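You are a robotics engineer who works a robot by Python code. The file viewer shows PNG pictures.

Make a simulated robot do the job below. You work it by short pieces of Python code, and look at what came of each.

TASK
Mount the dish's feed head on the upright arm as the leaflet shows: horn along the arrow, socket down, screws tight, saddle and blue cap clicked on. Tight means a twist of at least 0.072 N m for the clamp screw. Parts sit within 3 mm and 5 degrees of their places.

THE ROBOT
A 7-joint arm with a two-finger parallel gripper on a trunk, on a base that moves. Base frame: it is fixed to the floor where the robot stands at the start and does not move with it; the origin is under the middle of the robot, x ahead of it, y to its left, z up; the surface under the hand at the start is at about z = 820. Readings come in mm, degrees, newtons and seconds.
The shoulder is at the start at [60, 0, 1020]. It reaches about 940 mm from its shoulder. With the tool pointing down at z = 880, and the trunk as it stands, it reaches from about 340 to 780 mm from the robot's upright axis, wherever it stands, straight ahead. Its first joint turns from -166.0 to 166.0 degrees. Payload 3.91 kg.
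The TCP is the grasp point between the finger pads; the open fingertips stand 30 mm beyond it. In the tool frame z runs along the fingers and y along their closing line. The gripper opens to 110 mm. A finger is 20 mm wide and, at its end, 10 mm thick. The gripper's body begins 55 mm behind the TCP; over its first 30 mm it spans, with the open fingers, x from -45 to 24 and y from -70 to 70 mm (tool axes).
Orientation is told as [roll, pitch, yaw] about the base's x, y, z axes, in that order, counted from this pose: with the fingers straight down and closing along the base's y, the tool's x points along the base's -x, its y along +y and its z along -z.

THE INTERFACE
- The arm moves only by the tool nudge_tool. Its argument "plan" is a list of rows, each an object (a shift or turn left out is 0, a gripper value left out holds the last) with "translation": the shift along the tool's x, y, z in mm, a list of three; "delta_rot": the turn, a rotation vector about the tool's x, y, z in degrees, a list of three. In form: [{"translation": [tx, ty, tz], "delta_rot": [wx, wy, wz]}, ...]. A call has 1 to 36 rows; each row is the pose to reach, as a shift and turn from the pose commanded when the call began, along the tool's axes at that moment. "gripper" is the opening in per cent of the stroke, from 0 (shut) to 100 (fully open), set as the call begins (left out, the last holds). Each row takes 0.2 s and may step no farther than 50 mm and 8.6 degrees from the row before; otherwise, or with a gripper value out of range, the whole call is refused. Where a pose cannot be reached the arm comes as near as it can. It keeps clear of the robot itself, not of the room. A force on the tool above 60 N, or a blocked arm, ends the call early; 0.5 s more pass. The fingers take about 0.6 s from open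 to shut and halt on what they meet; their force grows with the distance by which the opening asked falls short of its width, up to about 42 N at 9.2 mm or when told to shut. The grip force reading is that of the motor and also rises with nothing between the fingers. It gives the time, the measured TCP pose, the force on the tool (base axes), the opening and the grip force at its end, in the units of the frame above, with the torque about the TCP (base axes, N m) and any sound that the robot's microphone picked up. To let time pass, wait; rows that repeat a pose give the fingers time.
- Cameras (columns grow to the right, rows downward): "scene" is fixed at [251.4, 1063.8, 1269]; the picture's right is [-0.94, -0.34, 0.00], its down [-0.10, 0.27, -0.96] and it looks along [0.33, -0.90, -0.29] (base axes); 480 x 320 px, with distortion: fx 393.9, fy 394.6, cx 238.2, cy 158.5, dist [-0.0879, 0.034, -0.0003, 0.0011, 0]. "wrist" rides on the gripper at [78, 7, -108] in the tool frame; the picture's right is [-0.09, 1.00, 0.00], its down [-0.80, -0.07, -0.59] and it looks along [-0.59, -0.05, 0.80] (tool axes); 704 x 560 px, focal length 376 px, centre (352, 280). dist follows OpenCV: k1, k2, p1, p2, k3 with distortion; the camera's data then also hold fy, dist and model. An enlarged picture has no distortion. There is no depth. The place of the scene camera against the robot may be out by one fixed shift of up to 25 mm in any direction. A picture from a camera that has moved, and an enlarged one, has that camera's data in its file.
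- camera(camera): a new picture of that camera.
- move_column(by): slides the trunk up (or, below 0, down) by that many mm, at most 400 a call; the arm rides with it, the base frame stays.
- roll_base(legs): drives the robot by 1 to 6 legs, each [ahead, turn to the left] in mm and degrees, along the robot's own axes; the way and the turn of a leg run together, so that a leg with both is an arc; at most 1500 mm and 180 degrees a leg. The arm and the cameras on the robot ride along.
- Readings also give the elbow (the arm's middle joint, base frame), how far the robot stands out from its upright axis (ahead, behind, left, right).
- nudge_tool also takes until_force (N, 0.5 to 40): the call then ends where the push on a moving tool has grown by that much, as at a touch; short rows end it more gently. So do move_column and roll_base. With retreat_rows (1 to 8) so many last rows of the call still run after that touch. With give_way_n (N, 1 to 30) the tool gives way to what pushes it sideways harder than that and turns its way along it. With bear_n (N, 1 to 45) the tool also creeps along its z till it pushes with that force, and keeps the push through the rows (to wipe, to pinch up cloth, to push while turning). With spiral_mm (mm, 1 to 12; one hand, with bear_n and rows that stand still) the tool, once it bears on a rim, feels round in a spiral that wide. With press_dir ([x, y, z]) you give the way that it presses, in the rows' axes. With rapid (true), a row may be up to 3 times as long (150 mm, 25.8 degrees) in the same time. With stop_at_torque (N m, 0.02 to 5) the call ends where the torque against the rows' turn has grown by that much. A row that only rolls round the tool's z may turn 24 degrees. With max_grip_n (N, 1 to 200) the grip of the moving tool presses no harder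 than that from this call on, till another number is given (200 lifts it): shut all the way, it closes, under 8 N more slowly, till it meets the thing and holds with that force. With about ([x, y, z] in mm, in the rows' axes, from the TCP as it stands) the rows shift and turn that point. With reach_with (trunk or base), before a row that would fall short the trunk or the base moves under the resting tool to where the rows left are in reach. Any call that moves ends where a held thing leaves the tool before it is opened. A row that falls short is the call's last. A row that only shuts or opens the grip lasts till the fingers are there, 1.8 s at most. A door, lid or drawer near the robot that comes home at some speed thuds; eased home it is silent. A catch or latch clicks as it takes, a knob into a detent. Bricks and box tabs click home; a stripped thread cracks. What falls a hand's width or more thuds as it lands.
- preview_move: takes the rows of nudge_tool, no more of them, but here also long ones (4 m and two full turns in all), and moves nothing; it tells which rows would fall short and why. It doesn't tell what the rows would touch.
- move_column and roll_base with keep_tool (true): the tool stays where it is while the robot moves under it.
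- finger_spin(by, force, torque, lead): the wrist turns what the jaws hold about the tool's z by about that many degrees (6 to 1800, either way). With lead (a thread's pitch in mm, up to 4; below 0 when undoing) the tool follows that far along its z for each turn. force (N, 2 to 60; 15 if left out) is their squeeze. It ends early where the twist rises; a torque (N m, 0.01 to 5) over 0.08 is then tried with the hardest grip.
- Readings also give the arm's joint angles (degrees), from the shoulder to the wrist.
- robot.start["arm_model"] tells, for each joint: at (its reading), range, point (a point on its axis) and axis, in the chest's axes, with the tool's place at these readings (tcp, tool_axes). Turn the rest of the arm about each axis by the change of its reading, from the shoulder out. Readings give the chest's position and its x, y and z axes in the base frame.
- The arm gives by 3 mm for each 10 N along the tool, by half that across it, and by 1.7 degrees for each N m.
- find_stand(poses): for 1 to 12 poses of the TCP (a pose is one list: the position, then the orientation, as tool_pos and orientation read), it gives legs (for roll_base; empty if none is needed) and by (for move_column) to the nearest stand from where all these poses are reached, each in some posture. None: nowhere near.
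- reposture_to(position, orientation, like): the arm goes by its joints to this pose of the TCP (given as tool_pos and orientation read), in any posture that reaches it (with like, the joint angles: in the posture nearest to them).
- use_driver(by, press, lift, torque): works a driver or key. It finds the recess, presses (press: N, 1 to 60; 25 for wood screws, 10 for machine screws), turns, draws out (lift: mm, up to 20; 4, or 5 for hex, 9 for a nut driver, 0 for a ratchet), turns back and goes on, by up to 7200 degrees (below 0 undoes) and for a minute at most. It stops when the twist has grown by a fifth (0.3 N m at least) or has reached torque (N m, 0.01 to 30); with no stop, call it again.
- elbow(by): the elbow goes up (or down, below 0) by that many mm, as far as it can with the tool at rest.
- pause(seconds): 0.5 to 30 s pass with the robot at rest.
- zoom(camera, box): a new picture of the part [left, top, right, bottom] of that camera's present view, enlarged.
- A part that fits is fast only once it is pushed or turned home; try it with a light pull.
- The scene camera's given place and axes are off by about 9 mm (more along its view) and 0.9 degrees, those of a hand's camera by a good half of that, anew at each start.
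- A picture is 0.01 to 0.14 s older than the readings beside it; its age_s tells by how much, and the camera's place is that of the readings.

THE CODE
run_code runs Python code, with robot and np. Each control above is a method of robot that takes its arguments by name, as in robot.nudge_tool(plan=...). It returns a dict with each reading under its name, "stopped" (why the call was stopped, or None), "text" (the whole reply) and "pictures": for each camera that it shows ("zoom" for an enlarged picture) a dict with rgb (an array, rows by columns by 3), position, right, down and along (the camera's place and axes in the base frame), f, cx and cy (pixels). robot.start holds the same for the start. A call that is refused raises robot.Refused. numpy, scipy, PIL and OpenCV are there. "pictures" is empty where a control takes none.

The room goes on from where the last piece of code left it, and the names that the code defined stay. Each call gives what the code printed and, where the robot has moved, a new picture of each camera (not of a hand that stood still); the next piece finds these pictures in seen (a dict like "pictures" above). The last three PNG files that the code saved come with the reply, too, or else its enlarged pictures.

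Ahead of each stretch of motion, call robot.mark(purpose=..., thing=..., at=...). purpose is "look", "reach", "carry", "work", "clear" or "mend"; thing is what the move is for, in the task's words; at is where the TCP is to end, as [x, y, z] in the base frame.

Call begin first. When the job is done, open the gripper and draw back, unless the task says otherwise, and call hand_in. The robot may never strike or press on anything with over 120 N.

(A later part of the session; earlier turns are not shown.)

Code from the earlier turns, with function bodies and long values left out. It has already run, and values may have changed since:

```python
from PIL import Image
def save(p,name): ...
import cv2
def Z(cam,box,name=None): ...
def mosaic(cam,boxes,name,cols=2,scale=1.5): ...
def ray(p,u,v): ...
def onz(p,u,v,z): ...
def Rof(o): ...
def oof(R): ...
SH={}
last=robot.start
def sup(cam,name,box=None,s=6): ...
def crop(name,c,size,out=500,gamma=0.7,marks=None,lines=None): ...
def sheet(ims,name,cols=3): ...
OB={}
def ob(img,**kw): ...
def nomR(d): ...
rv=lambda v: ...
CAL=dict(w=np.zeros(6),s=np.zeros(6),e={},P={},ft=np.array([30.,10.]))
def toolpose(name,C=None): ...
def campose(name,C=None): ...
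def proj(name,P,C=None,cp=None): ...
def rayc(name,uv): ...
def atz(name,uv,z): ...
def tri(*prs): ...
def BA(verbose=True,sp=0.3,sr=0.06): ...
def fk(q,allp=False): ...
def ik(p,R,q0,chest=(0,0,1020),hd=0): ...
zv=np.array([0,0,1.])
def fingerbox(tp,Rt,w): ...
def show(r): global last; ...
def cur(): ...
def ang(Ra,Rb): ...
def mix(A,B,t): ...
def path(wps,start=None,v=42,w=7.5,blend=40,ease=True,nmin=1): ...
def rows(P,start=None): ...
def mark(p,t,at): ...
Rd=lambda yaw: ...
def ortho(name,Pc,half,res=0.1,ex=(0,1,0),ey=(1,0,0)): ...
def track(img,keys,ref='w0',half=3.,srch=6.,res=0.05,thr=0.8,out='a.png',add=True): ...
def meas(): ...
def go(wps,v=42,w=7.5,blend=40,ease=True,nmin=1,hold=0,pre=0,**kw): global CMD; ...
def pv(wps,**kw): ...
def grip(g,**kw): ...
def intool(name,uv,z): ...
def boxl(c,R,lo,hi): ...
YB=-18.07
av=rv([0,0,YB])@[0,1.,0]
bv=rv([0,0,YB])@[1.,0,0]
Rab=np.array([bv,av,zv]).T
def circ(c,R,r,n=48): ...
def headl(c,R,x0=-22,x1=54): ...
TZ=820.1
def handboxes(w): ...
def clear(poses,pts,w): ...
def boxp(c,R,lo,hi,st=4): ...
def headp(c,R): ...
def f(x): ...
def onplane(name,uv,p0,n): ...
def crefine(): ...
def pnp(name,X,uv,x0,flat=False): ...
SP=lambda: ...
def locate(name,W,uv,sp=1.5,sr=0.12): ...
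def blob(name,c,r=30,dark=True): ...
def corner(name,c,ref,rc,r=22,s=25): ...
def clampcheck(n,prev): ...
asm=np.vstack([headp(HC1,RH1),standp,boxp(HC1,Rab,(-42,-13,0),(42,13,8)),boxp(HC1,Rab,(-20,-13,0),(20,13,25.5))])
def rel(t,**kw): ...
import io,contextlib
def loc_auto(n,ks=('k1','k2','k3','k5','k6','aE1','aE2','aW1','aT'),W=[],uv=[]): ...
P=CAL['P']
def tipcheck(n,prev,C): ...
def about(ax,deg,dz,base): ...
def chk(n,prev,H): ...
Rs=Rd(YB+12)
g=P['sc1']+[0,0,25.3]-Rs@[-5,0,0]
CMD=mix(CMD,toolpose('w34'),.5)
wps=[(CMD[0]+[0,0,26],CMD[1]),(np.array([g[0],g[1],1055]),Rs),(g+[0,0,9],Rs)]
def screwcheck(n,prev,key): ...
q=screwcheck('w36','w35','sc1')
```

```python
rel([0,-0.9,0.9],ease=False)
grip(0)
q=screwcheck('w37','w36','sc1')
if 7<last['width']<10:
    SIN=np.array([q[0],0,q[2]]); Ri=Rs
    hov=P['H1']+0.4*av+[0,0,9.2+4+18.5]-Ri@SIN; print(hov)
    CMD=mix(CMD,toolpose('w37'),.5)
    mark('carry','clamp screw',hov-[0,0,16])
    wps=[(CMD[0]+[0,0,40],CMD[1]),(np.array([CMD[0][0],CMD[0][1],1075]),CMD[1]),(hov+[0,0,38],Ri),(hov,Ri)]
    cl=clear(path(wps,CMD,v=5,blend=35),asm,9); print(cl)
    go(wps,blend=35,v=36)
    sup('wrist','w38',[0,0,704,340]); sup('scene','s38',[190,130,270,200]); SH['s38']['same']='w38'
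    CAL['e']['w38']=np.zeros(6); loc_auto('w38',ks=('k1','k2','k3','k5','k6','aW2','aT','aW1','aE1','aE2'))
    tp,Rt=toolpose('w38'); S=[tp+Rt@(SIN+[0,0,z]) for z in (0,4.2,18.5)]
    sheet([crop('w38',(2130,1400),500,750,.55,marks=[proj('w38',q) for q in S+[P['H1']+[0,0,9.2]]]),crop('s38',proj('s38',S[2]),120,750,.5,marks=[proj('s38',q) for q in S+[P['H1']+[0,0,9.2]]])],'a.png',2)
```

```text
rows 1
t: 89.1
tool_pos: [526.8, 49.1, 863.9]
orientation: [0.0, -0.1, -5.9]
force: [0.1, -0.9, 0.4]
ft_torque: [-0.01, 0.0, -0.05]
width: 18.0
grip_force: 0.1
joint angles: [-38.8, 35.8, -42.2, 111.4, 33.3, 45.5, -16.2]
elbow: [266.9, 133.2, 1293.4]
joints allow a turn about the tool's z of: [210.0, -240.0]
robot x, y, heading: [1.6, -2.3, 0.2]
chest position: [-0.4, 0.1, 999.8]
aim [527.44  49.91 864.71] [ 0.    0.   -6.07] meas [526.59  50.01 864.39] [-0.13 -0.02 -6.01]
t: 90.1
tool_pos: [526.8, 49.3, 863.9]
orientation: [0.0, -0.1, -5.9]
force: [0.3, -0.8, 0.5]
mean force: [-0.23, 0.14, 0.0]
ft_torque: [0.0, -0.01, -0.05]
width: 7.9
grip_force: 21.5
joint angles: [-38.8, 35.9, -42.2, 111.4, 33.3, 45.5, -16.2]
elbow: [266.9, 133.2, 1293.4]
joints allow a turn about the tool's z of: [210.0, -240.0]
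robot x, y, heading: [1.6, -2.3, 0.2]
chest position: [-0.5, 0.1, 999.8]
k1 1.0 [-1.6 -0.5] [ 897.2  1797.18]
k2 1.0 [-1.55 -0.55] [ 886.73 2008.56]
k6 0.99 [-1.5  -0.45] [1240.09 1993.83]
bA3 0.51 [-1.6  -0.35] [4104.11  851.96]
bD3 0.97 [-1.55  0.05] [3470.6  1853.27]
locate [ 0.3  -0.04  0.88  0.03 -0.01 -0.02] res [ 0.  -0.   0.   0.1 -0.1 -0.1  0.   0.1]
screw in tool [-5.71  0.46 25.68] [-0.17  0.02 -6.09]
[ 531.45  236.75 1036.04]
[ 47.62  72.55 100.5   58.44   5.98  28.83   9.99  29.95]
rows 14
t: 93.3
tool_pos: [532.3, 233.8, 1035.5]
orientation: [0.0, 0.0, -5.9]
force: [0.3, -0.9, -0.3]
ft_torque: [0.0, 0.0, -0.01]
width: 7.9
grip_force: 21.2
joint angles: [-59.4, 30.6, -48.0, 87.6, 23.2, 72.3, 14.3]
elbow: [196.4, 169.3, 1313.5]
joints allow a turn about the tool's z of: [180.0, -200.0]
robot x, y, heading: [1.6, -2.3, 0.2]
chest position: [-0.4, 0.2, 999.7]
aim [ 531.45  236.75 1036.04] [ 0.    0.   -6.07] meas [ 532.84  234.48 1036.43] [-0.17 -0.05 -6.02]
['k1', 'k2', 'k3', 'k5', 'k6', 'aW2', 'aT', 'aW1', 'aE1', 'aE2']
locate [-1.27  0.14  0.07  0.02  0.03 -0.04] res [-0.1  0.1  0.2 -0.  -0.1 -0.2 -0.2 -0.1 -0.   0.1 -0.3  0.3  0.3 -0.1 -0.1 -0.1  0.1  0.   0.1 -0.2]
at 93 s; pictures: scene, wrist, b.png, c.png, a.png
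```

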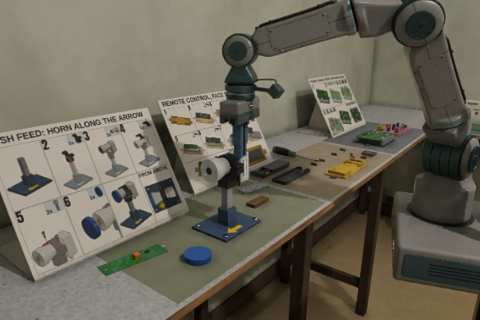

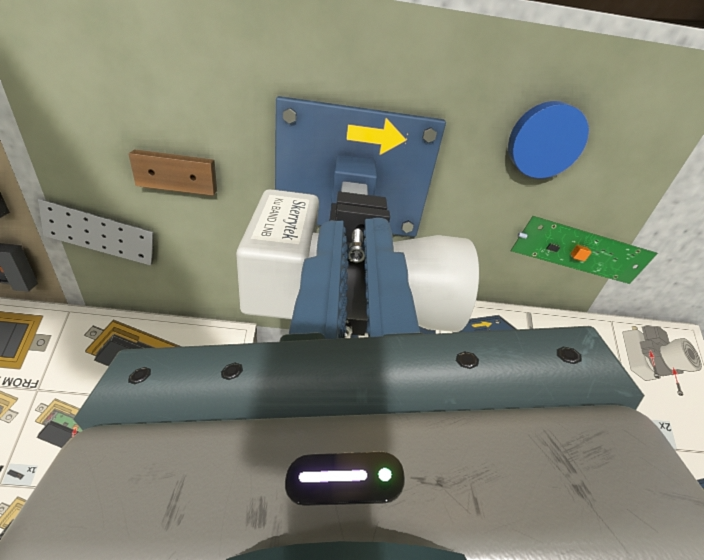

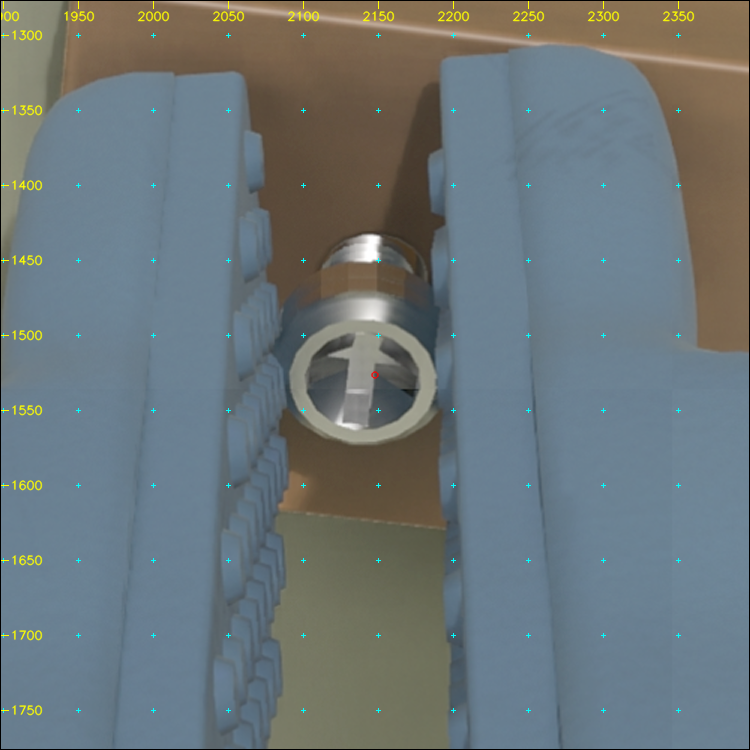

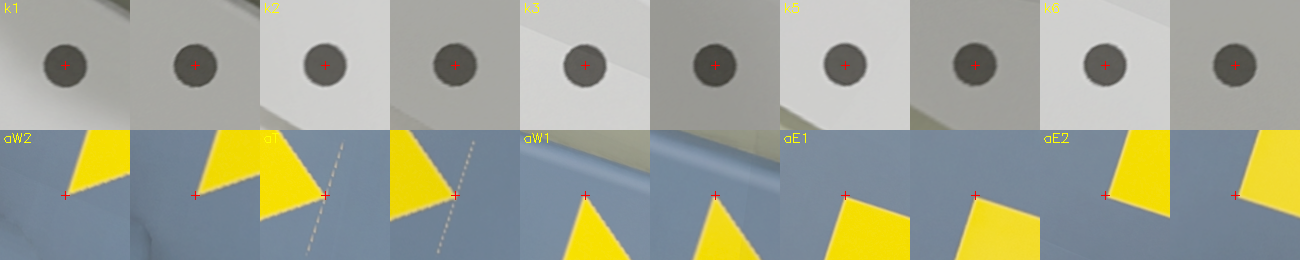

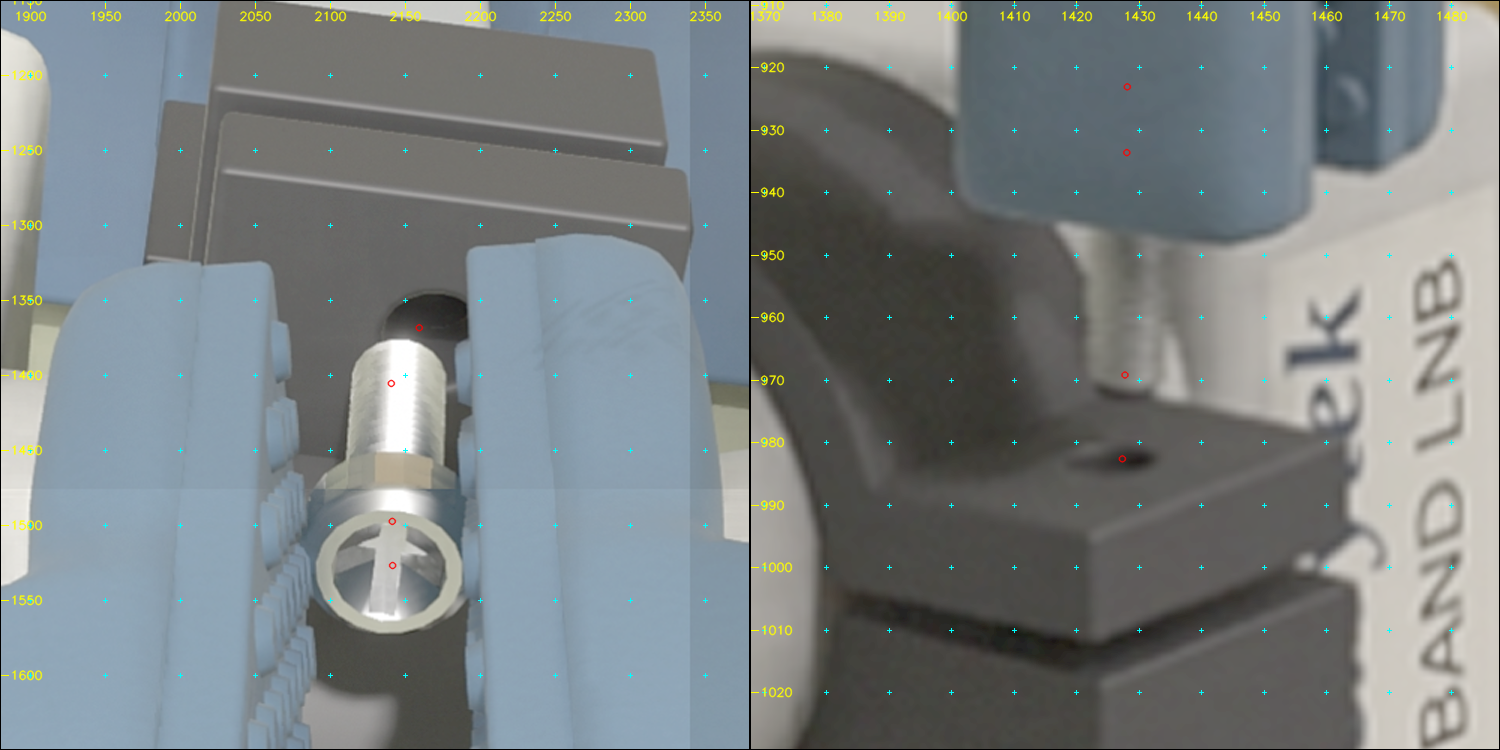

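```python
T,e=tri(('w38',(2146,1404)),('s38',(1427.3,970))); tp,Rt=toolpose('w38'); TIP=Rt.T@(T-tp); print(TIP,e,intool('w38',(2146,1404),44.2),intool('w38',(2139,1531),25.7))
TIP=intool('w38',(2146,1404),44.3)
def chk(n,prev,H):
    sup('wrist',n,[0,90,480,300]); CAL['e'][n]=CAL['e'][prev].copy()
    with contextlib.redirect_stdout(io.StringIO()): loc_auto(n,ks=('k1','k2','k3','k5','k6','aW2','aT','aW1','aE1','aE2'))
    tp,Rt=toolpose(n); q=(tp+Rt@TIP-H)@Rab; print('tip-hole (b,a,z)',q,oof(Rt))
    sup('scene','s_',[215,145,260,185])
    sheet([crop(n,(2130,1400),500,750,.45,marks=[proj(n,H+[0,0,9.2])]),crop('s_',(1428,975),120,750,.5)],'c.png',2); return q
q=(tp+Rt@TIP-P['H1'])@Rab; print(q)
go([(CMD[0]+Rab@(np.array([0.1,0.5,10.0])-q),CMD[1])],v=2.5,ease=False)
q=chk('w39','w38',P['H1'])
```

```text
[-5.7   0.42 44.38] [0.0, 0.0] [-5.61  0.43 44.2 ] [-6.06 -0.23 25.7 ]
[ 0.83 -1.02 13.95]
rows 2
t: 94.1
tool_pos: [531.4, 236.5, 1031.1]
orientation: [0.0, -0.1, -5.9]
force: [-0.3, -0.5, 0.0]
ft_torque: [-0.03, 0.0, 0.0]
width: 7.9
grip_force: 21.4
joint angles: [-59.5, 30.8, -47.7, 87.9, 23.4, 71.7, 14.4]
elbow: [195.1, 169.9, 1312.8]
joints allow a turn about the tool's z of: [180.0, -210.0]
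robot x, y, heading: [1.6, -2.3, 0.2]
chest position: [-0.4, 0.3, 999.7]
aim [ 531.22  238.43 1032.1 ] [ 0.    0.   -6.07] meas [ 532.18  237.38 1031.19] [-0.09 -0.09 -5.98]
tip-hole (b,a,z) [-0.04  1.62  9.96] [-0.17 -0.08 -6.09]
at 94 s; pictures: scene, wrist, c.png
```

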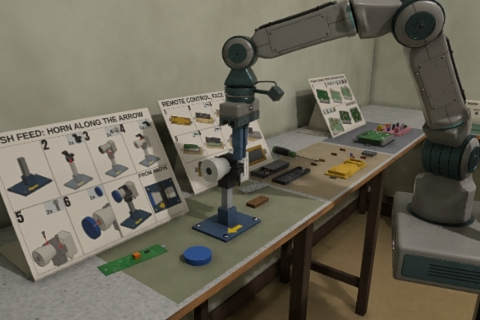

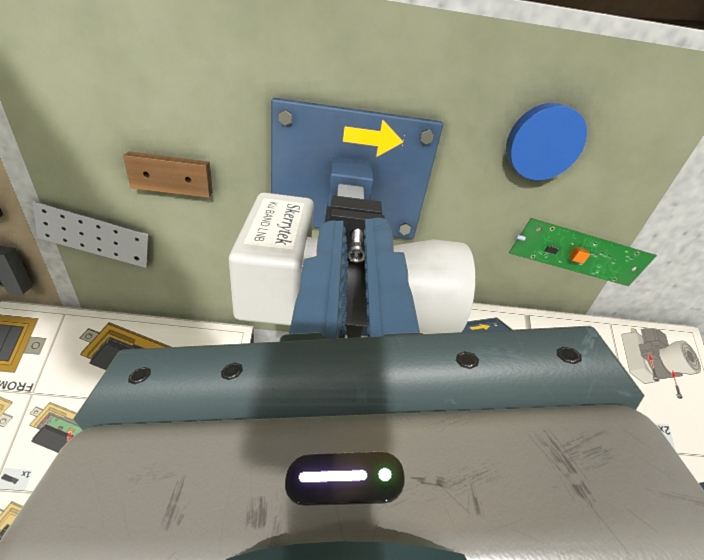

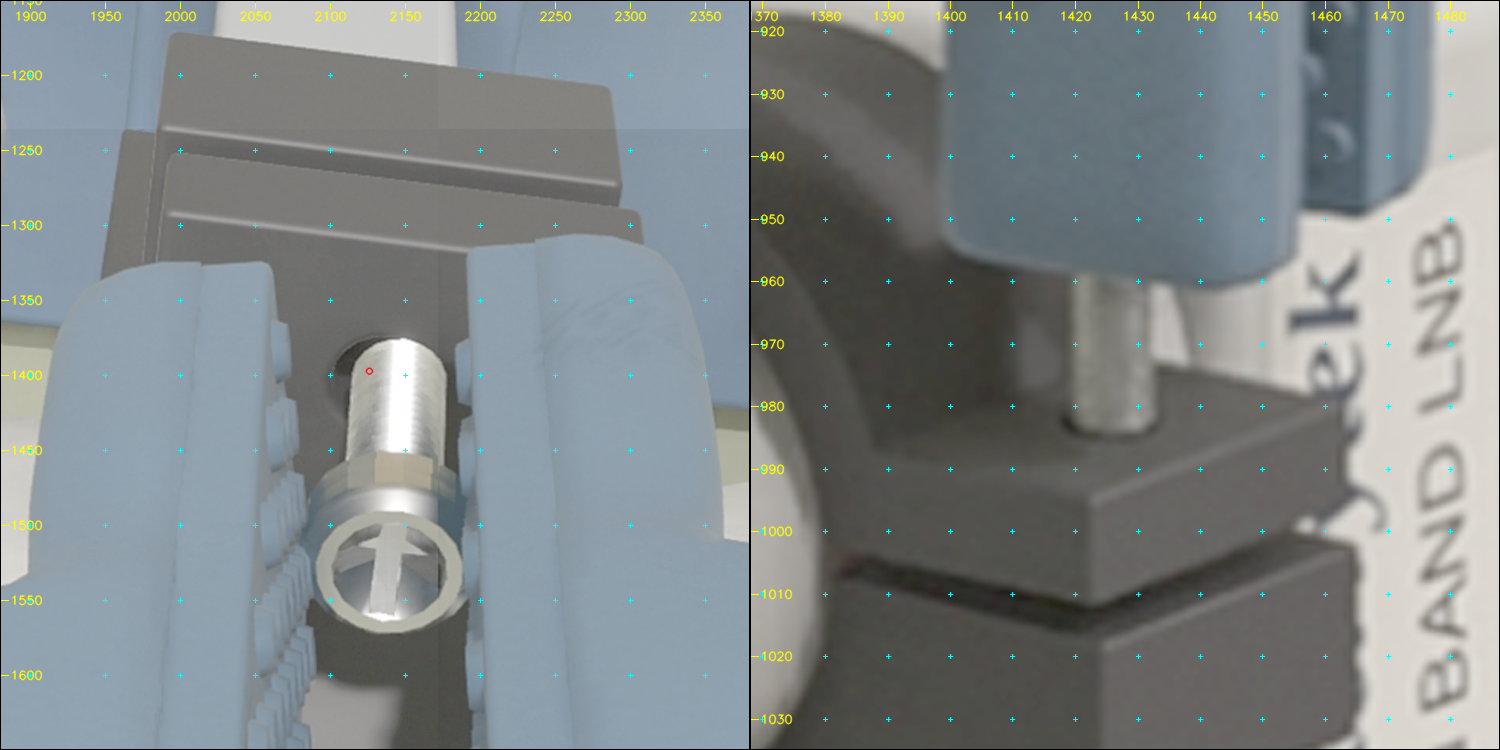

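```python
go([(CMD[0]+Rab@[0.15,-0.9,-0.2],CMD[1]),(CMD[0]+Rab@[0.15,-1.2,-8.0],CMD[1])],v=1.5,blend=.3,ease=False,until_force=2)
q=chk('w40','w39',P['H1'])
```

```text
rows 6
t: 95.8
tool_pos: [531.8, 237.1, 1024.3]
orientation: [0.0, -0.1, -5.9]
force: [-0.1, 0.4, -0.3]
ft_torque: [0.0, 0.0, 0.0]
width: 7.9
grip_force: 21.2
joint angles: [-59.4, 31.0, -47.4, 88.8, 23.6, 70.6, 14.2]
elbow: [197.4, 170.8, 1311.3]
joints allow a turn about the tool's z of: [190.0, -210.0]
robot x, y, heading: [1.6, -2.3, 0.2]
chest position: [-0.4, 0.2, 999.7]
aim [ 530.99  237.24 1024.1 ] [ 0.    0.   -6.07] meas [ 532.21  236.67 1024.4 ] [-0.1  -0.05 -6.  ]
tip-hole (b,a,z) [-0.44  0.94  2.21] [-0.16 -0.02 -6.07]
at 96 s; pictures: scene, wrist, c.png
```

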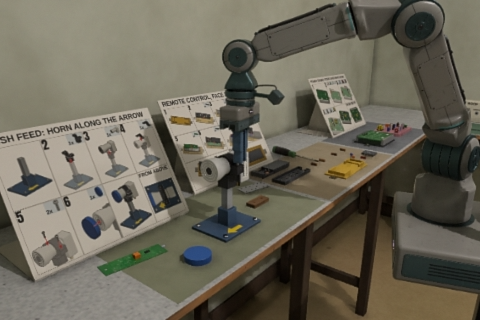

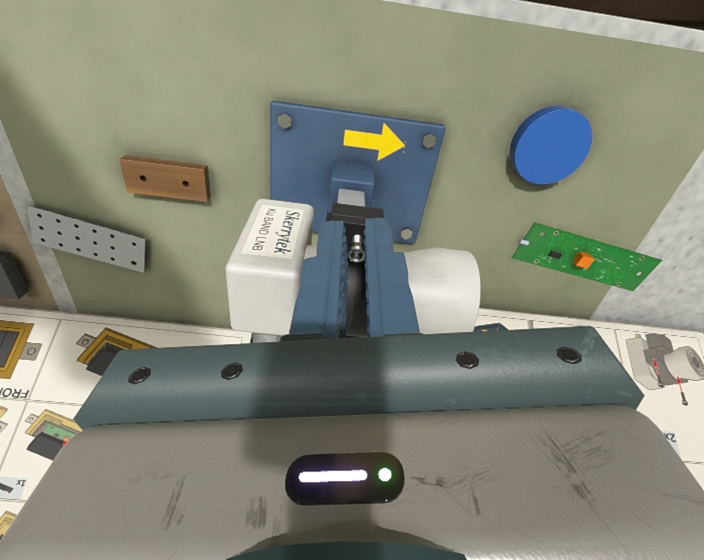

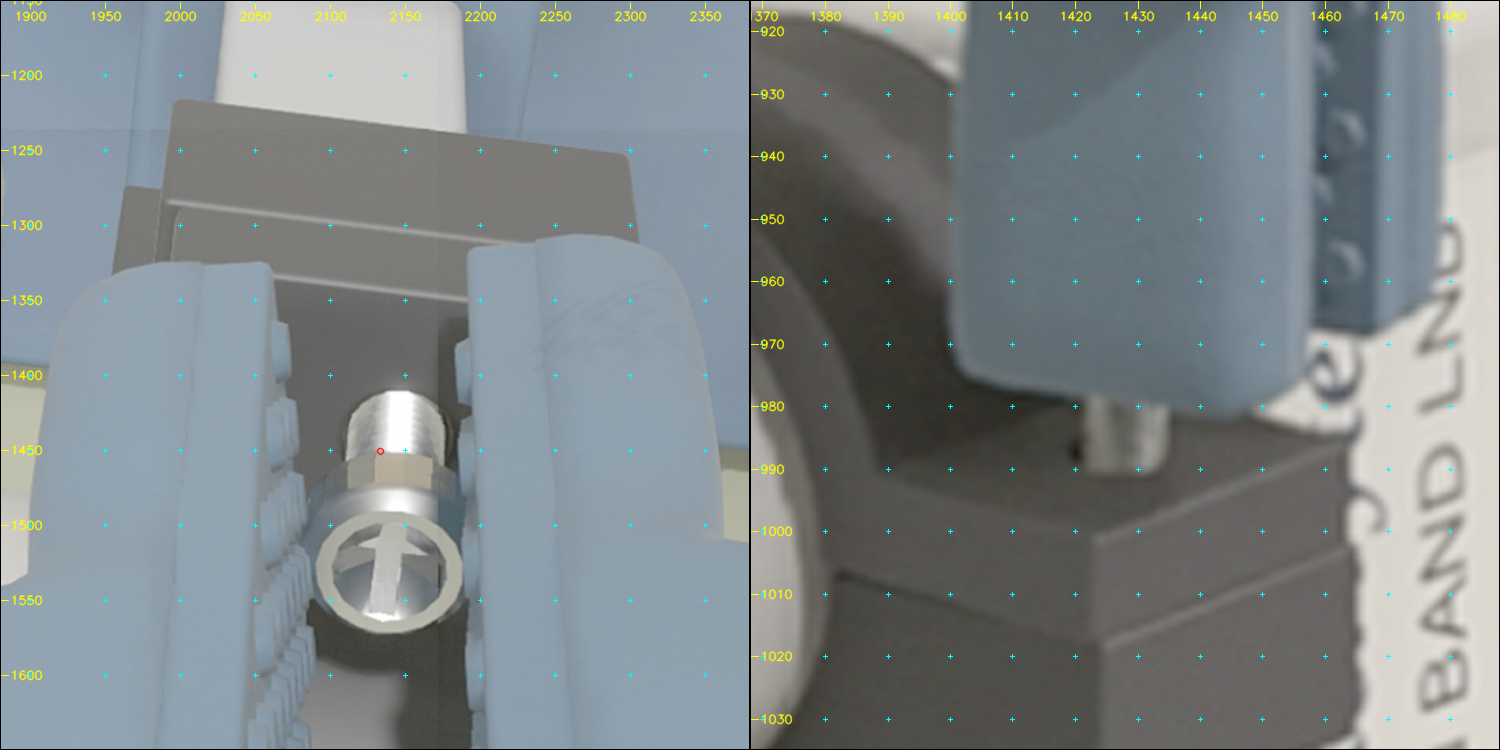

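```python
mark('work','clamp screw',CMD[0]-[0,0,6])
go([(CMD[0]+Rab@[0.6,-0.95,-0.6],CMD[1]),(CMD[0]+Rab@[0.6,-0.95,-7.5],CMD[1])],v=1.2,blend=.3,ease=False,until_force=3)
q=chk('w41','w40',P['H1'])
```

```text
rows 7
t: 97.7
tool_pos: [530.7, 235.8, 1018.8]
orientation: [0.2, -0.3, -5.8]
force: [2.1, 2.5, -0.1]
ft_torque: [0.08, -0.06, -0.01]
width: 7.9
grip_force: 22.1
joint angles: [-59.3, 31.0, -47.2, 89.8, 23.8, 69.4, 13.8]
elbow: [194.3, 173.8, 1312.3]
joints allow a turn about the tool's z of: [190.0, -210.0]
robot x, y, heading: [1.6, -2.3, 0.2]
chest position: [-0.3, 0.4, 999.7]
stopped in row 7: the force on the tool changed by as much as was asked; the commanded pose now lies on the row's line, as far along as the tool got
aim [ 531.27  236.15 1016.6 ] [ 0.    0.   -6.07] meas [ 531.22  236.6  1018.64] [ 0.13 -0.29 -5.89]
tip-hole (b,a,z) [-0.42  0.45 -3.31] [ 0.07 -0.27 -5.98]
at 98 s; pictures: scene, wrist, c.png
```

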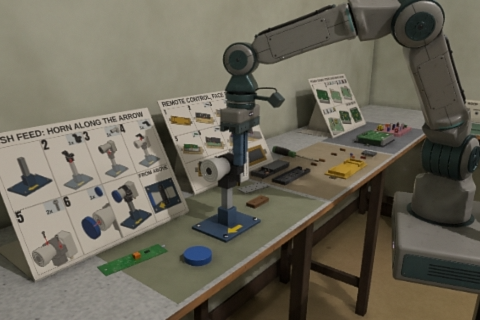

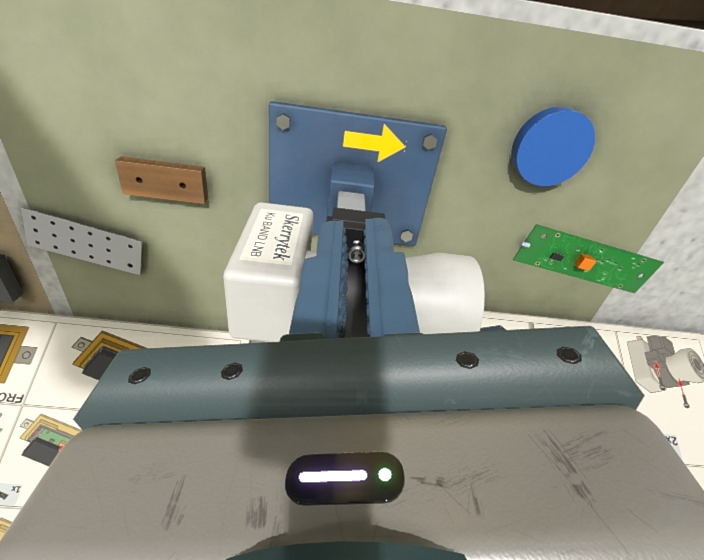

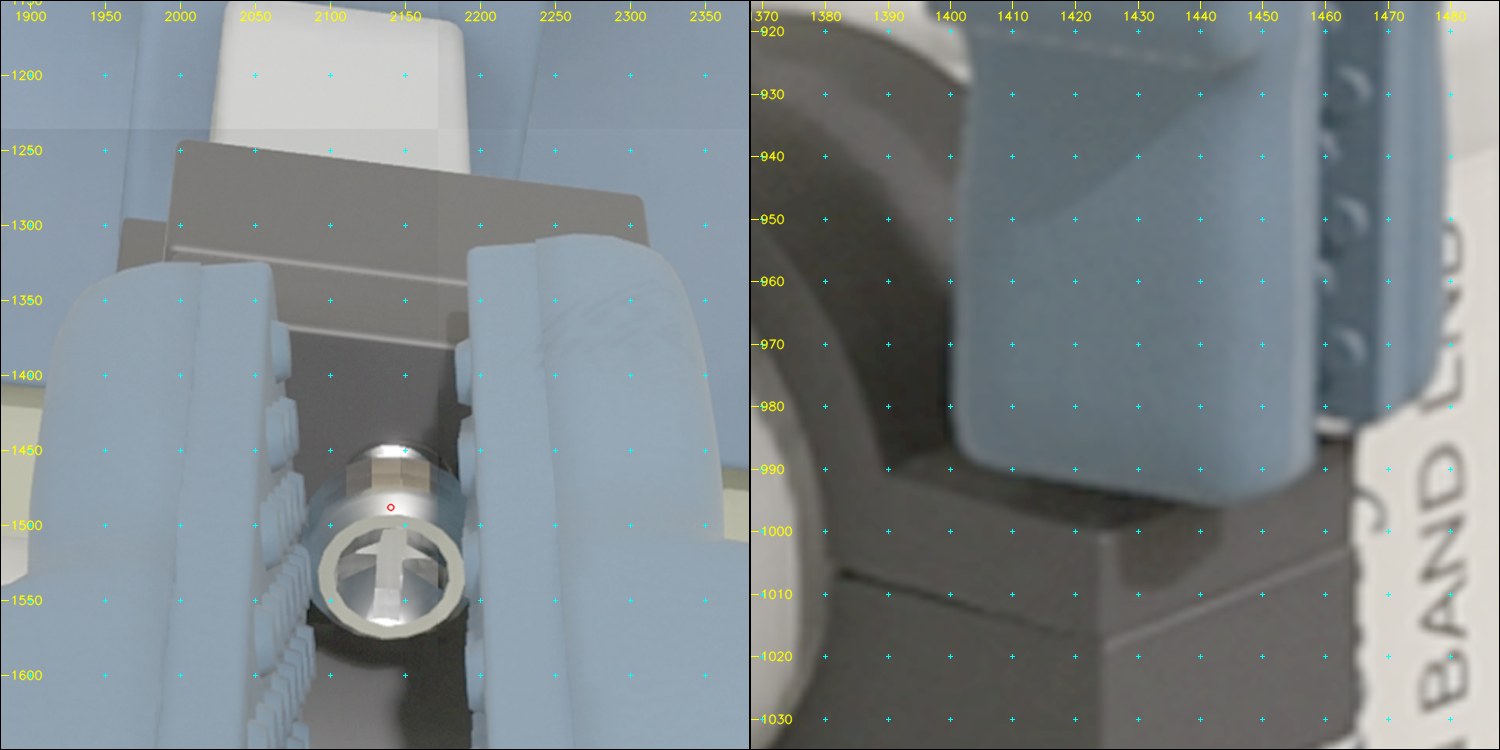

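```python
ax=CMD[0]+CMD[1]@TIP; b0=(CMD[0]+[0.3,0.4,0],CMD[1])
go([about(ax+[0.3,0.4,0],-a,-0.9,b0) for a in (9,18)],w=9,blend=0.01,ease=False)
mark('clear','clamp screw',CMD[0]+[0,0,45])
go([(CMD[0]+[0,0,1],CMD[1]),(CMD[0]+[0,0,45]-3*bv,CMD[1])],gripper=16,pre=3,v=20,blend=.5)
sup('wrist','w42',[0,0,704,340]); sup('scene','s42',[170,120,340,280]); CAL['e']['w42']=CAL['e']['w41'].copy()
loc_auto('w42',ks=('k1','k2','k3','k5','k6','aW2','aT','aW1','aE1','aE2'))
sheet([crop('w42',(2130,1450),900,750,.5,marks=[proj('w42',P[k]+[0,0,15]) for k in('H1','H2')]),crop('s42',(1365,975),220,750,.5,marks=[proj('s42',P[k]+[0,0,15]) for k in('H1','H2')])],'a.png',2)
sheet([crop('w0',(1050,1450),450,533,.6),crop('s42',(1705,915),170,533,.5),crop('w13',(2450,1980),400,533,.6),crop('w5',(150,1530),400,533,.6),crop('w6',(280,1560),600,533,.6),crop('w9',(480,200),600,533,.6)],'b.png',3)
```

```text
rows 3
t: 98.7
tool_pos: [532.5, 237.5, 1017.8]
orientation: [0.3, -0.2, -23.9]
force: [2.2, 2.0, 3.3]
ft_torque: [0.05, -0.06, 0.0]
width: 7.9
grip_force: 21.3
joint angles: [-61.2, 32.4, -50.4, 89.5, 26.2, 70.2, 30.1]
elbow: [189.1, 180.7, 1310.5]
joints allow a turn about the tool's z of: [170.0, -220.0]
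robot x, y, heading: [1.6, -2.3, 0.2]
chest position: [-0.6, 0.2, 999.8]
aim [ 531.84  238.82 1017.74] [  0.13  -0.29 -23.89] meas [ 531.51  238.39 1018.27] [  0.25  -0.16 -23.9 ]
rows 8
t: 101.4
tool_pos: [529.1, 235.9, 1061.3]
orientation: [0.3, -0.3, -24.0]
force: [0.0, 0.5, 0.8]
ft_torque: [0.02, -0.01, 0.01]
width: 17.7
grip_force: 0.1
joint angles: [-61.7, 29.8, -51.2, 85.4, 23.7, 75.7, 32.4]
elbow: [183.8, 170.5, 1320.4]
joints allow a turn about the tool's z of: [170.0, -220.0]
robot x, y, heading: [1.6, -2.3, 0.2]
chest position: [-0.4, 0.2, 999.7]
aim [ 528.98  239.75 1062.74] [  0.13  -0.29 -23.89] meas [ 528.74  237.17 1062.21] [  0.26  -0.21 -24.08]
['k1', 'k2', 'k3', 'k5', 'k6', 'aW2', 'aT', 'aW1', 'aE1', 'aE2']
locate [-0.21  0.57  0.85  0.02  0.    0.06] res [-0.   0.1  0.2  0.  -0.1 -0.2 -0.1  0.1  0.1  0.1 -0.3  0.2  0.6 -0.2  0.2 -0.  -0.3 -0.3 -0.3  0.2]
at 101 s; pictures: scene, wrist, c.png, a.png, b.png
```

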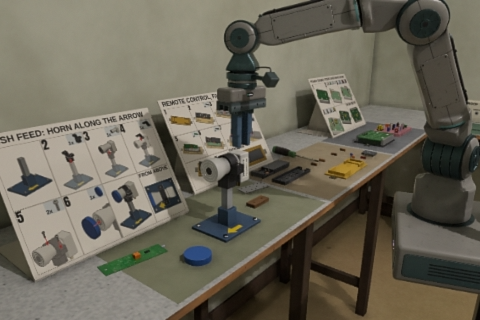

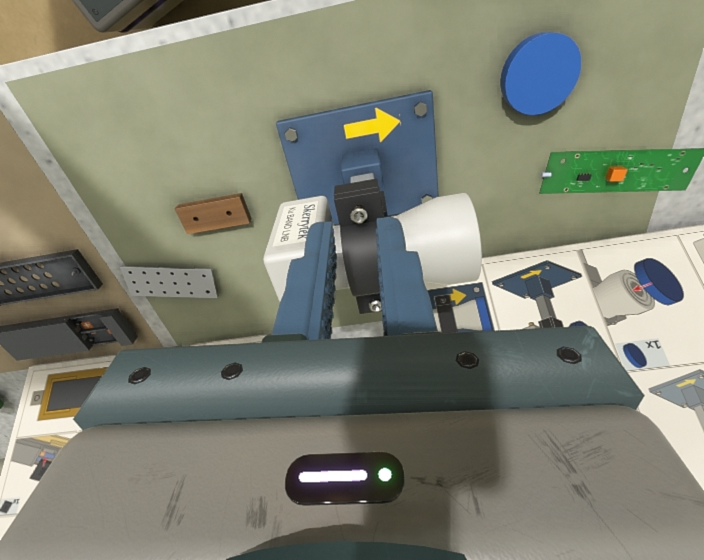

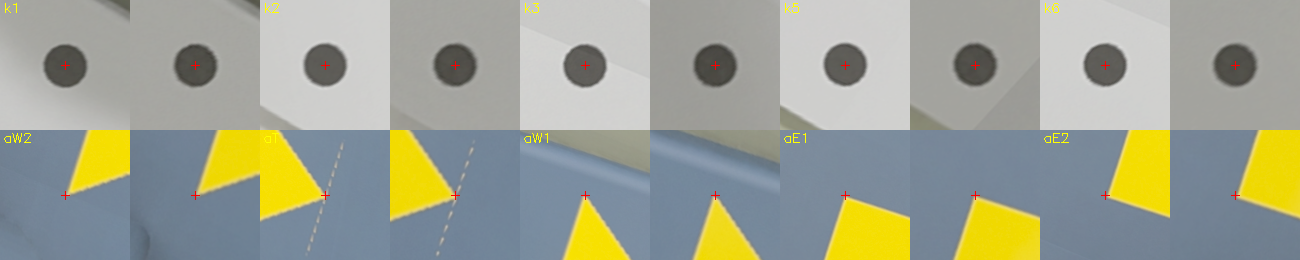

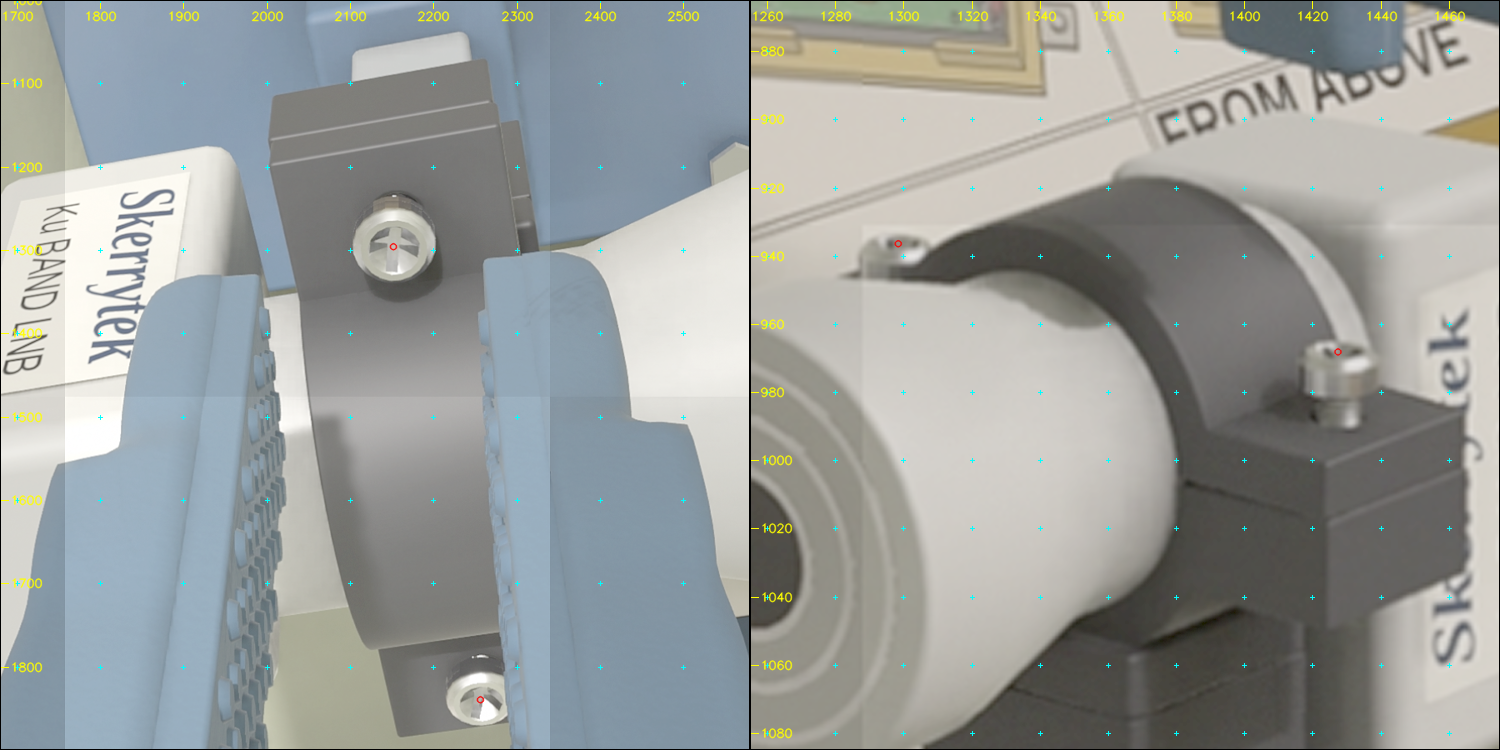

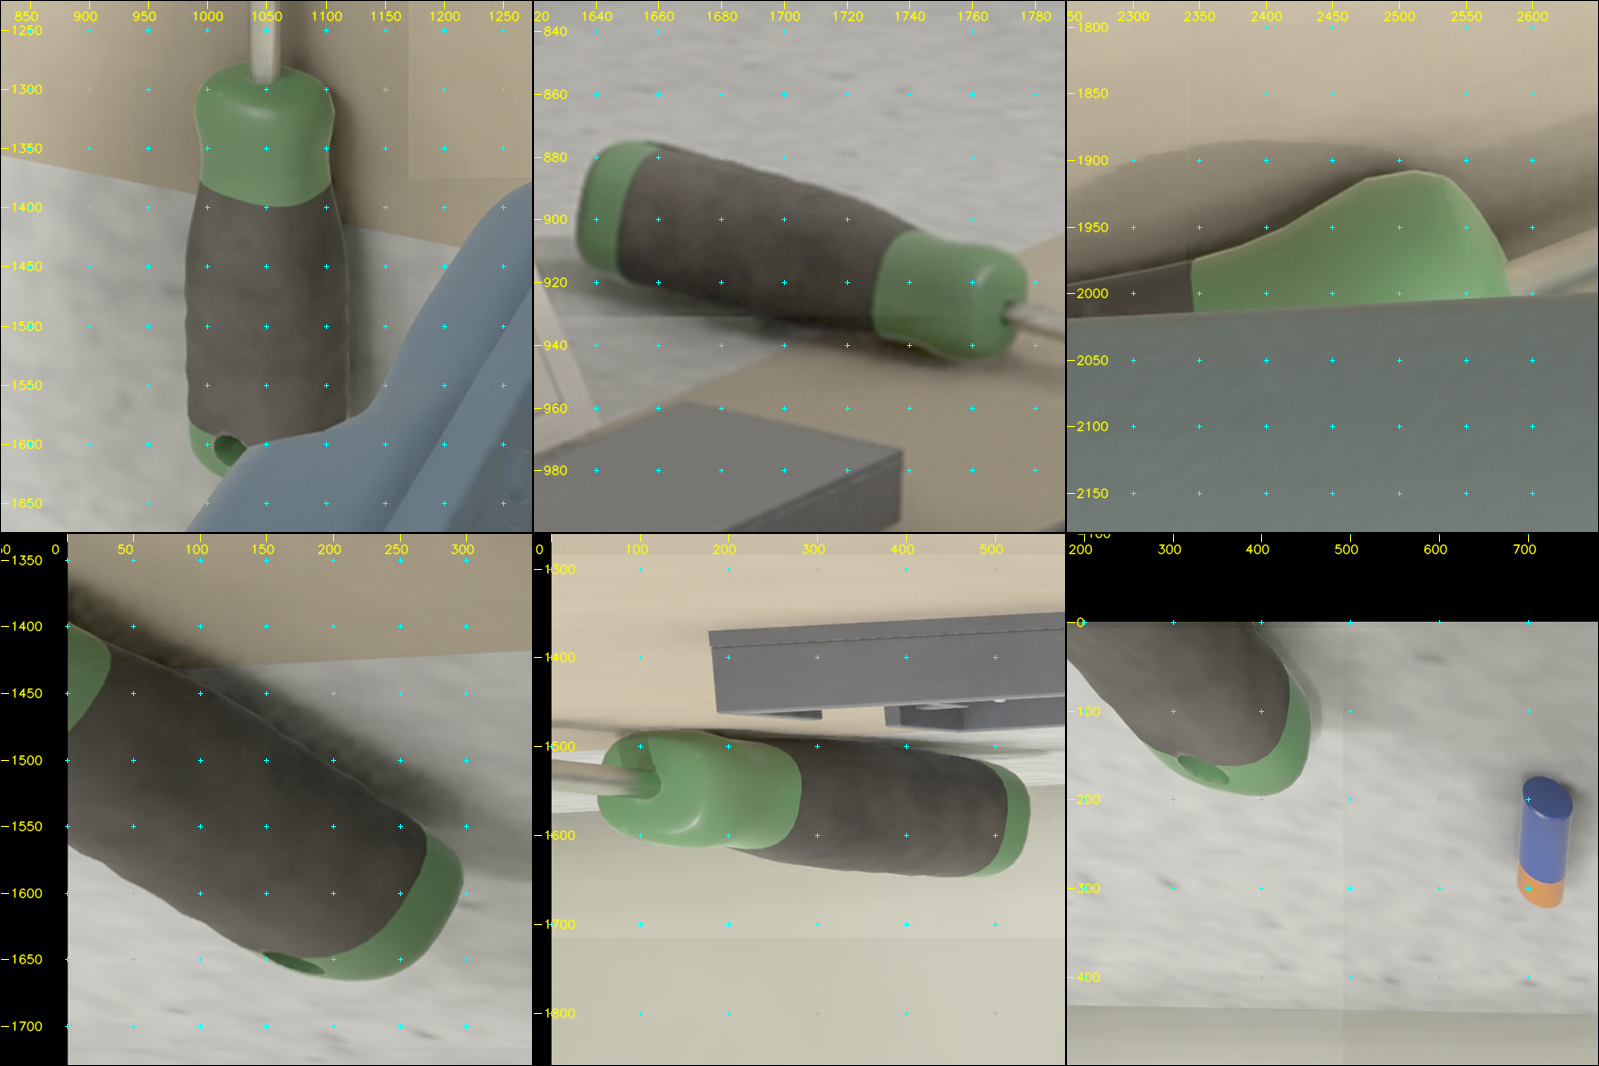

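```python
DT=tri(('w0',(1041.5,890)),('s0',(1913.3,968.3)),('w13',(3531,1636)))
DE=tri(('w0',(1048,1289)),('s42',(1772.5,930.3)),('w6',(108,1543))); print(DT,DE); DT=DT[0]; DE=DE[0]
du=(DT-DE)/np.linalg.norm(DT-DE); print(np.linalg.norm(DT-DE),du,np.degrees(np.arcsin(du[2])),np.degrees(np.arctan2(-du[1],-du[0])))
def dframe(du):
    y=np.cross(du,zv); y/=np.linalg.norm(y); return np.array([np.cross(y,du),y,du]).T   # x up, z toward tip
RD0=dframe(du)
def sq(c,R,r,n=40): return [c+R@np.array([r*np.sign(np.cos(t))*abs(np.cos(t))**.6,r*np.sign(np.sin(t))*abs(np.sin(t))**.6,0]) for t in np.linspace(0,2*np.pi,n+1)]
PROF=[(110,13),(126,12),(155,15.5),(180,16),(200,16),(210,13)]
def drvl(T,R): return [[T,T-R[:,2]*210]]+[sq(T-R[:,2]*s,R,r) for s,r in PROF]
L=drvl(DT,RD0)
sheet([crop(n,c,s,533,.6,lines=[proj(n,l) for l in L]) for n,c,s in (('w0',(1050,1450),450),('s42',(1705,915),170),('w13',(2450,1980),400),('w5',(150,1530),400),('w6',(280,1560),600),('w9',(480,200),600))],'b.png',3)
# bench map
Pm=Rab@[600,-50,TZ]; o=ortho('w0',Pm,560,0.8,ex=av,ey=bv)[300:1100].copy()
for a in range(-600,520,100):
    for b in range(300,900,100):
        x=int((a+50+560)/.8); y=int((b-600+560)/.8)-300; cv2.drawMarker(o,(x,y),(255,0,0),0,9); cv2.putText(o,'%d,%d'%(b,a),(x+3,y-3),0,.35,(255,0,0))
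Image.fromarray(o).save('a.png')
print([(atz('w6',uv,TZ))@Rab for uv in [(1010,803),(3200,707)]], atz('w9',(718,250),TZ+7)@Rab)
```

```text
(array([ 437.83, -377.6 ,  825.47]), [0.36, 0.22, 0.21]) (array([ 534.37, -408.69,  831.33]), [0.33, 0.34, 0.53])
101.59026441166924 [-0.95  0.31 -0.06] -3.303432289492125 -17.847721736674888
[array([329.22,  71.79, 820.1 ]), array([329.27, 185.32, 820.1 ])] [ 789.48 -185.12  827.1 ]
at 101 s; pictures: b.png, a.png
```

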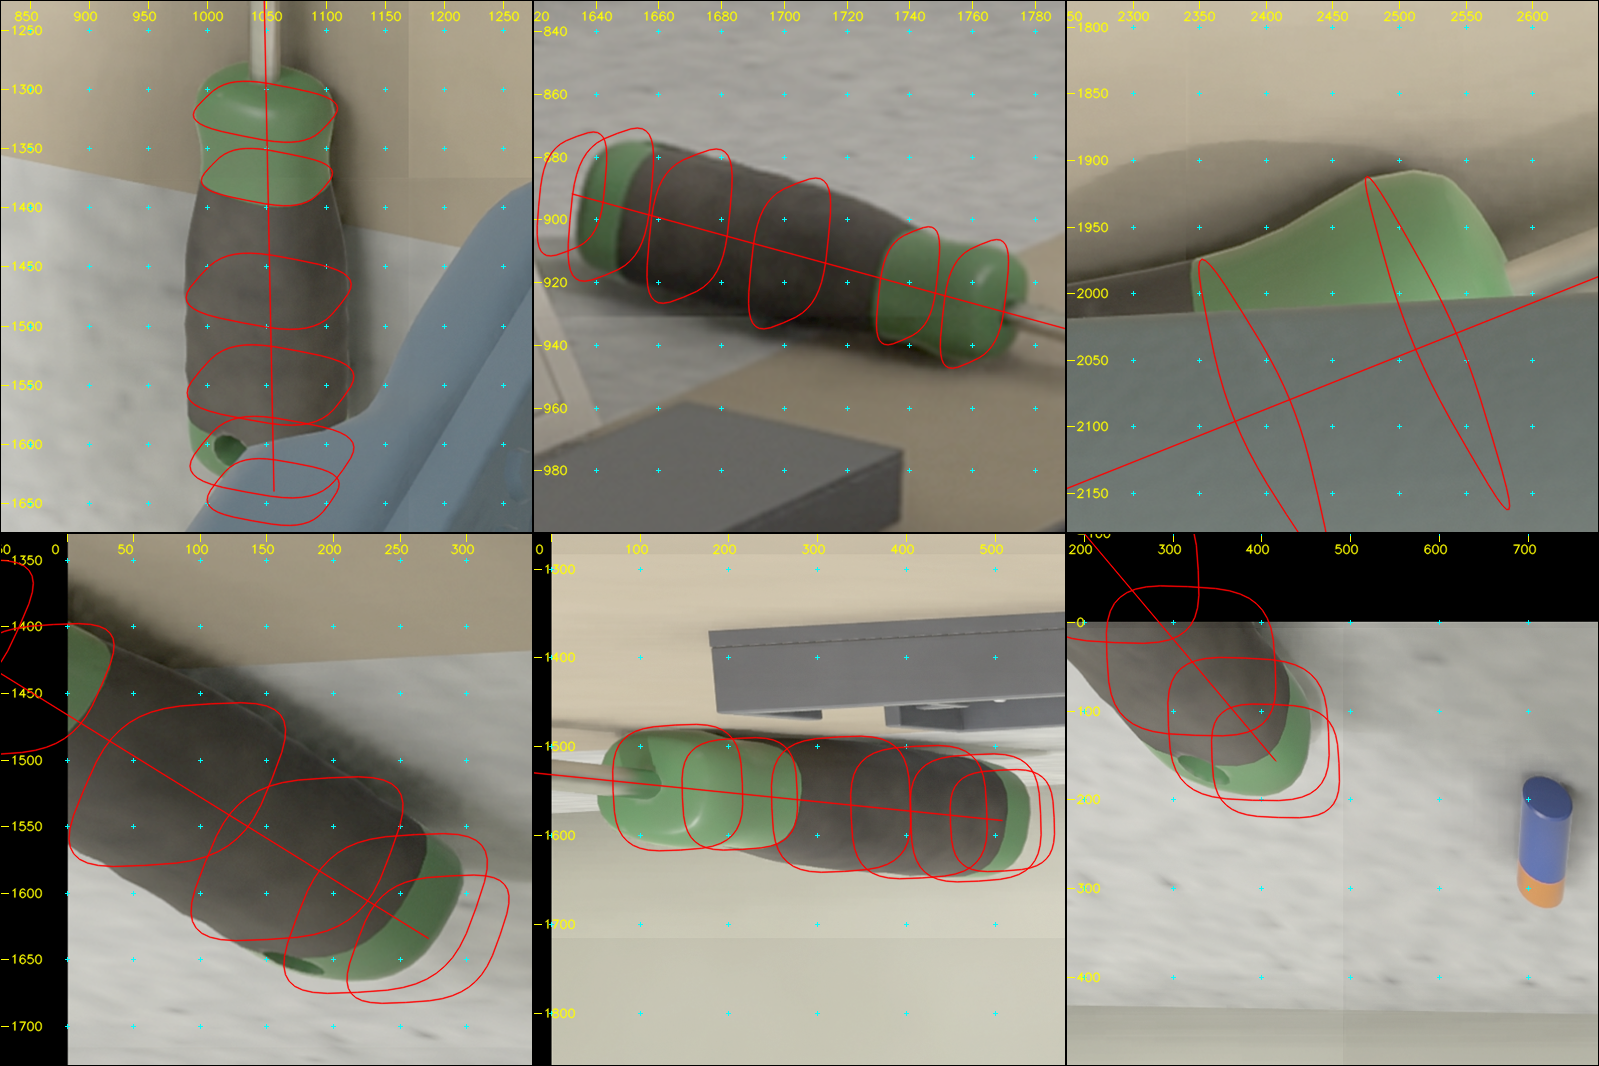

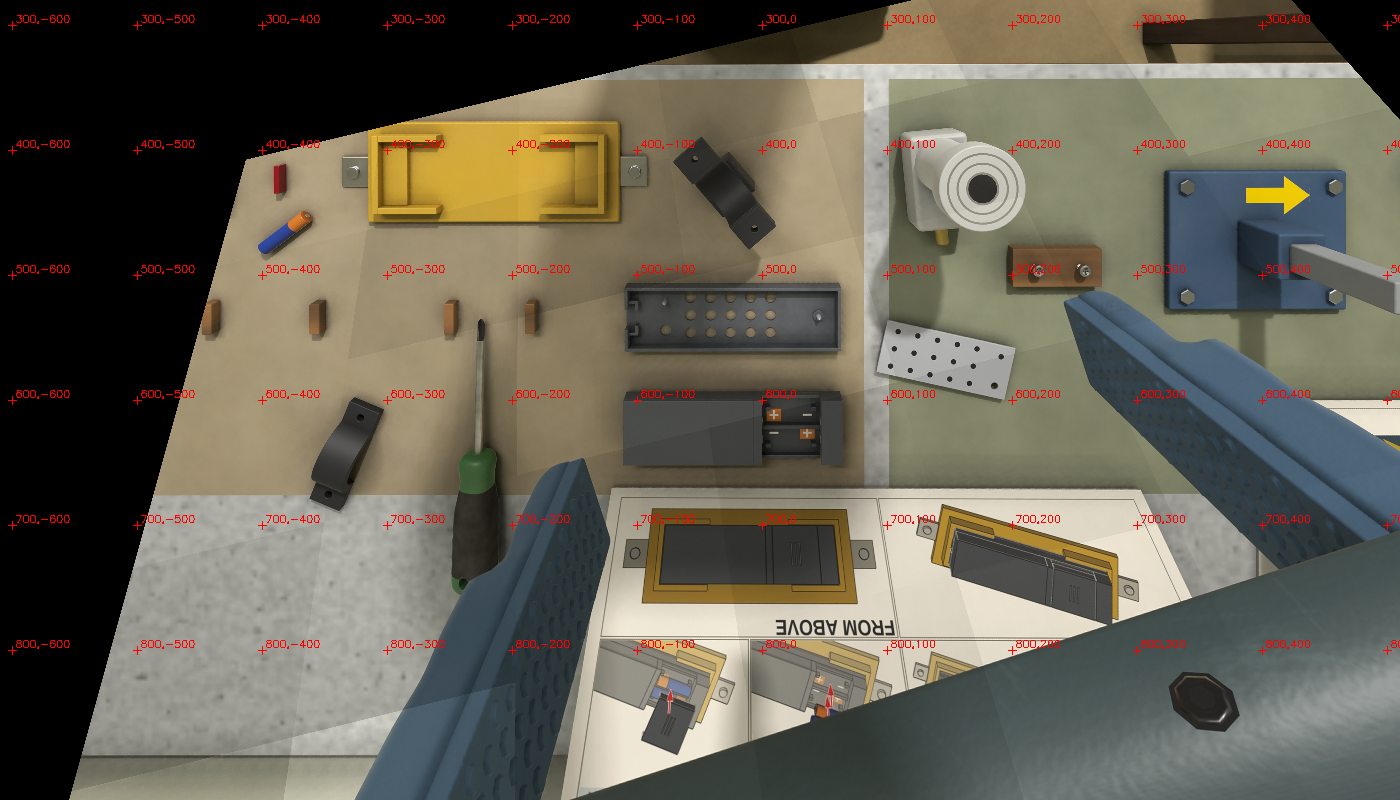

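```python
du=np.array([-np.cos(np.radians(3.1))*np.cos(np.radians(-17.9)),-np.cos(np.radians(3.1))*np.sin(np.radians(-17.9)),-np.sin(np.radians(3.1))]); RD0=dframe(du)
SG=152.; pick=(DT-du*SG+[0,0,20.5],Rd(-17.9)); print(pick[0])
Rz=rv([0,0,138]); du1=Rz@du
G1=Rab@[366,238,pick[0][2]]; place=(G1,Rz@pick[1]); DT1=G1+Rz@(DT-pick[0]); print('tip',DT1@Rab,'rear',(DT1-203*du1)@Rab)
RD1=dframe(du1); SR=174.; re=(DT1-SR*du1,RD1); print(re[0],oof(RD1),np.linalg.det(RD1))
def swing(place,re,n=8):
    out=[]
    for t in np.linspace(0,1,n+1)[1:]:
        R=mix(place,re,t)[1]; a=place[0]+place[1][:,2]*20; b=re[0]+re[1][:,2]*20
        out.append((a+(b-a)*t-R[:,2]*20+[0,0,5*np.sin(np.pi*t)],R))
    return out
tab=boxp(np.zeros(3),Rab,(329,50,TZ-25),(480,420,TZ),3)
sw=swing(place,re)
print(np.array([clear([s],tab,46) for s in sw]))
print(clear([place,(place[0]+[0,0,100],place[1])],asm,46))
q=np.array(last['joint angles'])
for n,ps in (('pick',path([(pick[0]+[0,0,100],pick[1]),pick],CMD)),('place',path([(pick[0]+[0,0,80],pick[1]),(place[0]+[0,0,80],place[1]),place],pick)),('swing',sw)):
    E=[]
    for p,R in ps: q,e=ik(p,R,q,(0,0,1000)); E.append(e)
    print(n,q.round(),max(E))
pv([(pick[0]+[-30,60,130],pick[1]),(pick[0]+[0,0,45],pick[1])],v=47)
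```

```text
[ 582.26 -424.25  854.19]
tip [479.09 136.78 825.47] rear [328.05 271.96 836.45]
[410.75 131.74 834.88] [ -0.   86.9 120.1] 1.0000000000000002
[[ 81.13 117.2  134.55 183.31   4.26  30.77   4.28  30.77]
 [ 70.55 106.39 135.47 166.3    4.54  29.63   4.57  29.62]
 [ 57.52  91.87 131.62 145.27   4.77  27.51   4.78  27.5 ]
 [ 42.4   74.63 123.02 121.83   4.79  24.37   4.76  24.36]
 [ 25.67  55.8  110.37  97.43   4.59  20.26   4.51  20.27]
 [  7.98  36.66  95.38  75.09   4.13  15.4    4.06  15.41]
 [  0.    21.6   79.03  61.03   3.6   10.06   3.55  10.06]
 [  0.    17.13  62.81  55.97   3.21   4.64   3.18   4.66]]
[ 55.84  80.84 114.4   62.19  92.84  86.84 148.84 148.84]
pick [ 21.  63. -40.  58.  38.  71. -39.] 0.0029386563268652558
place [ -26.   21.  -10.  129.    7.   31. -109.] 0.0028802956908343413
swing [-95.  74. -50. 121. -33.  51. -35.] 0.008797035227278307
17 every row is in reach
at 101 s; pictures: scene, wrist
```

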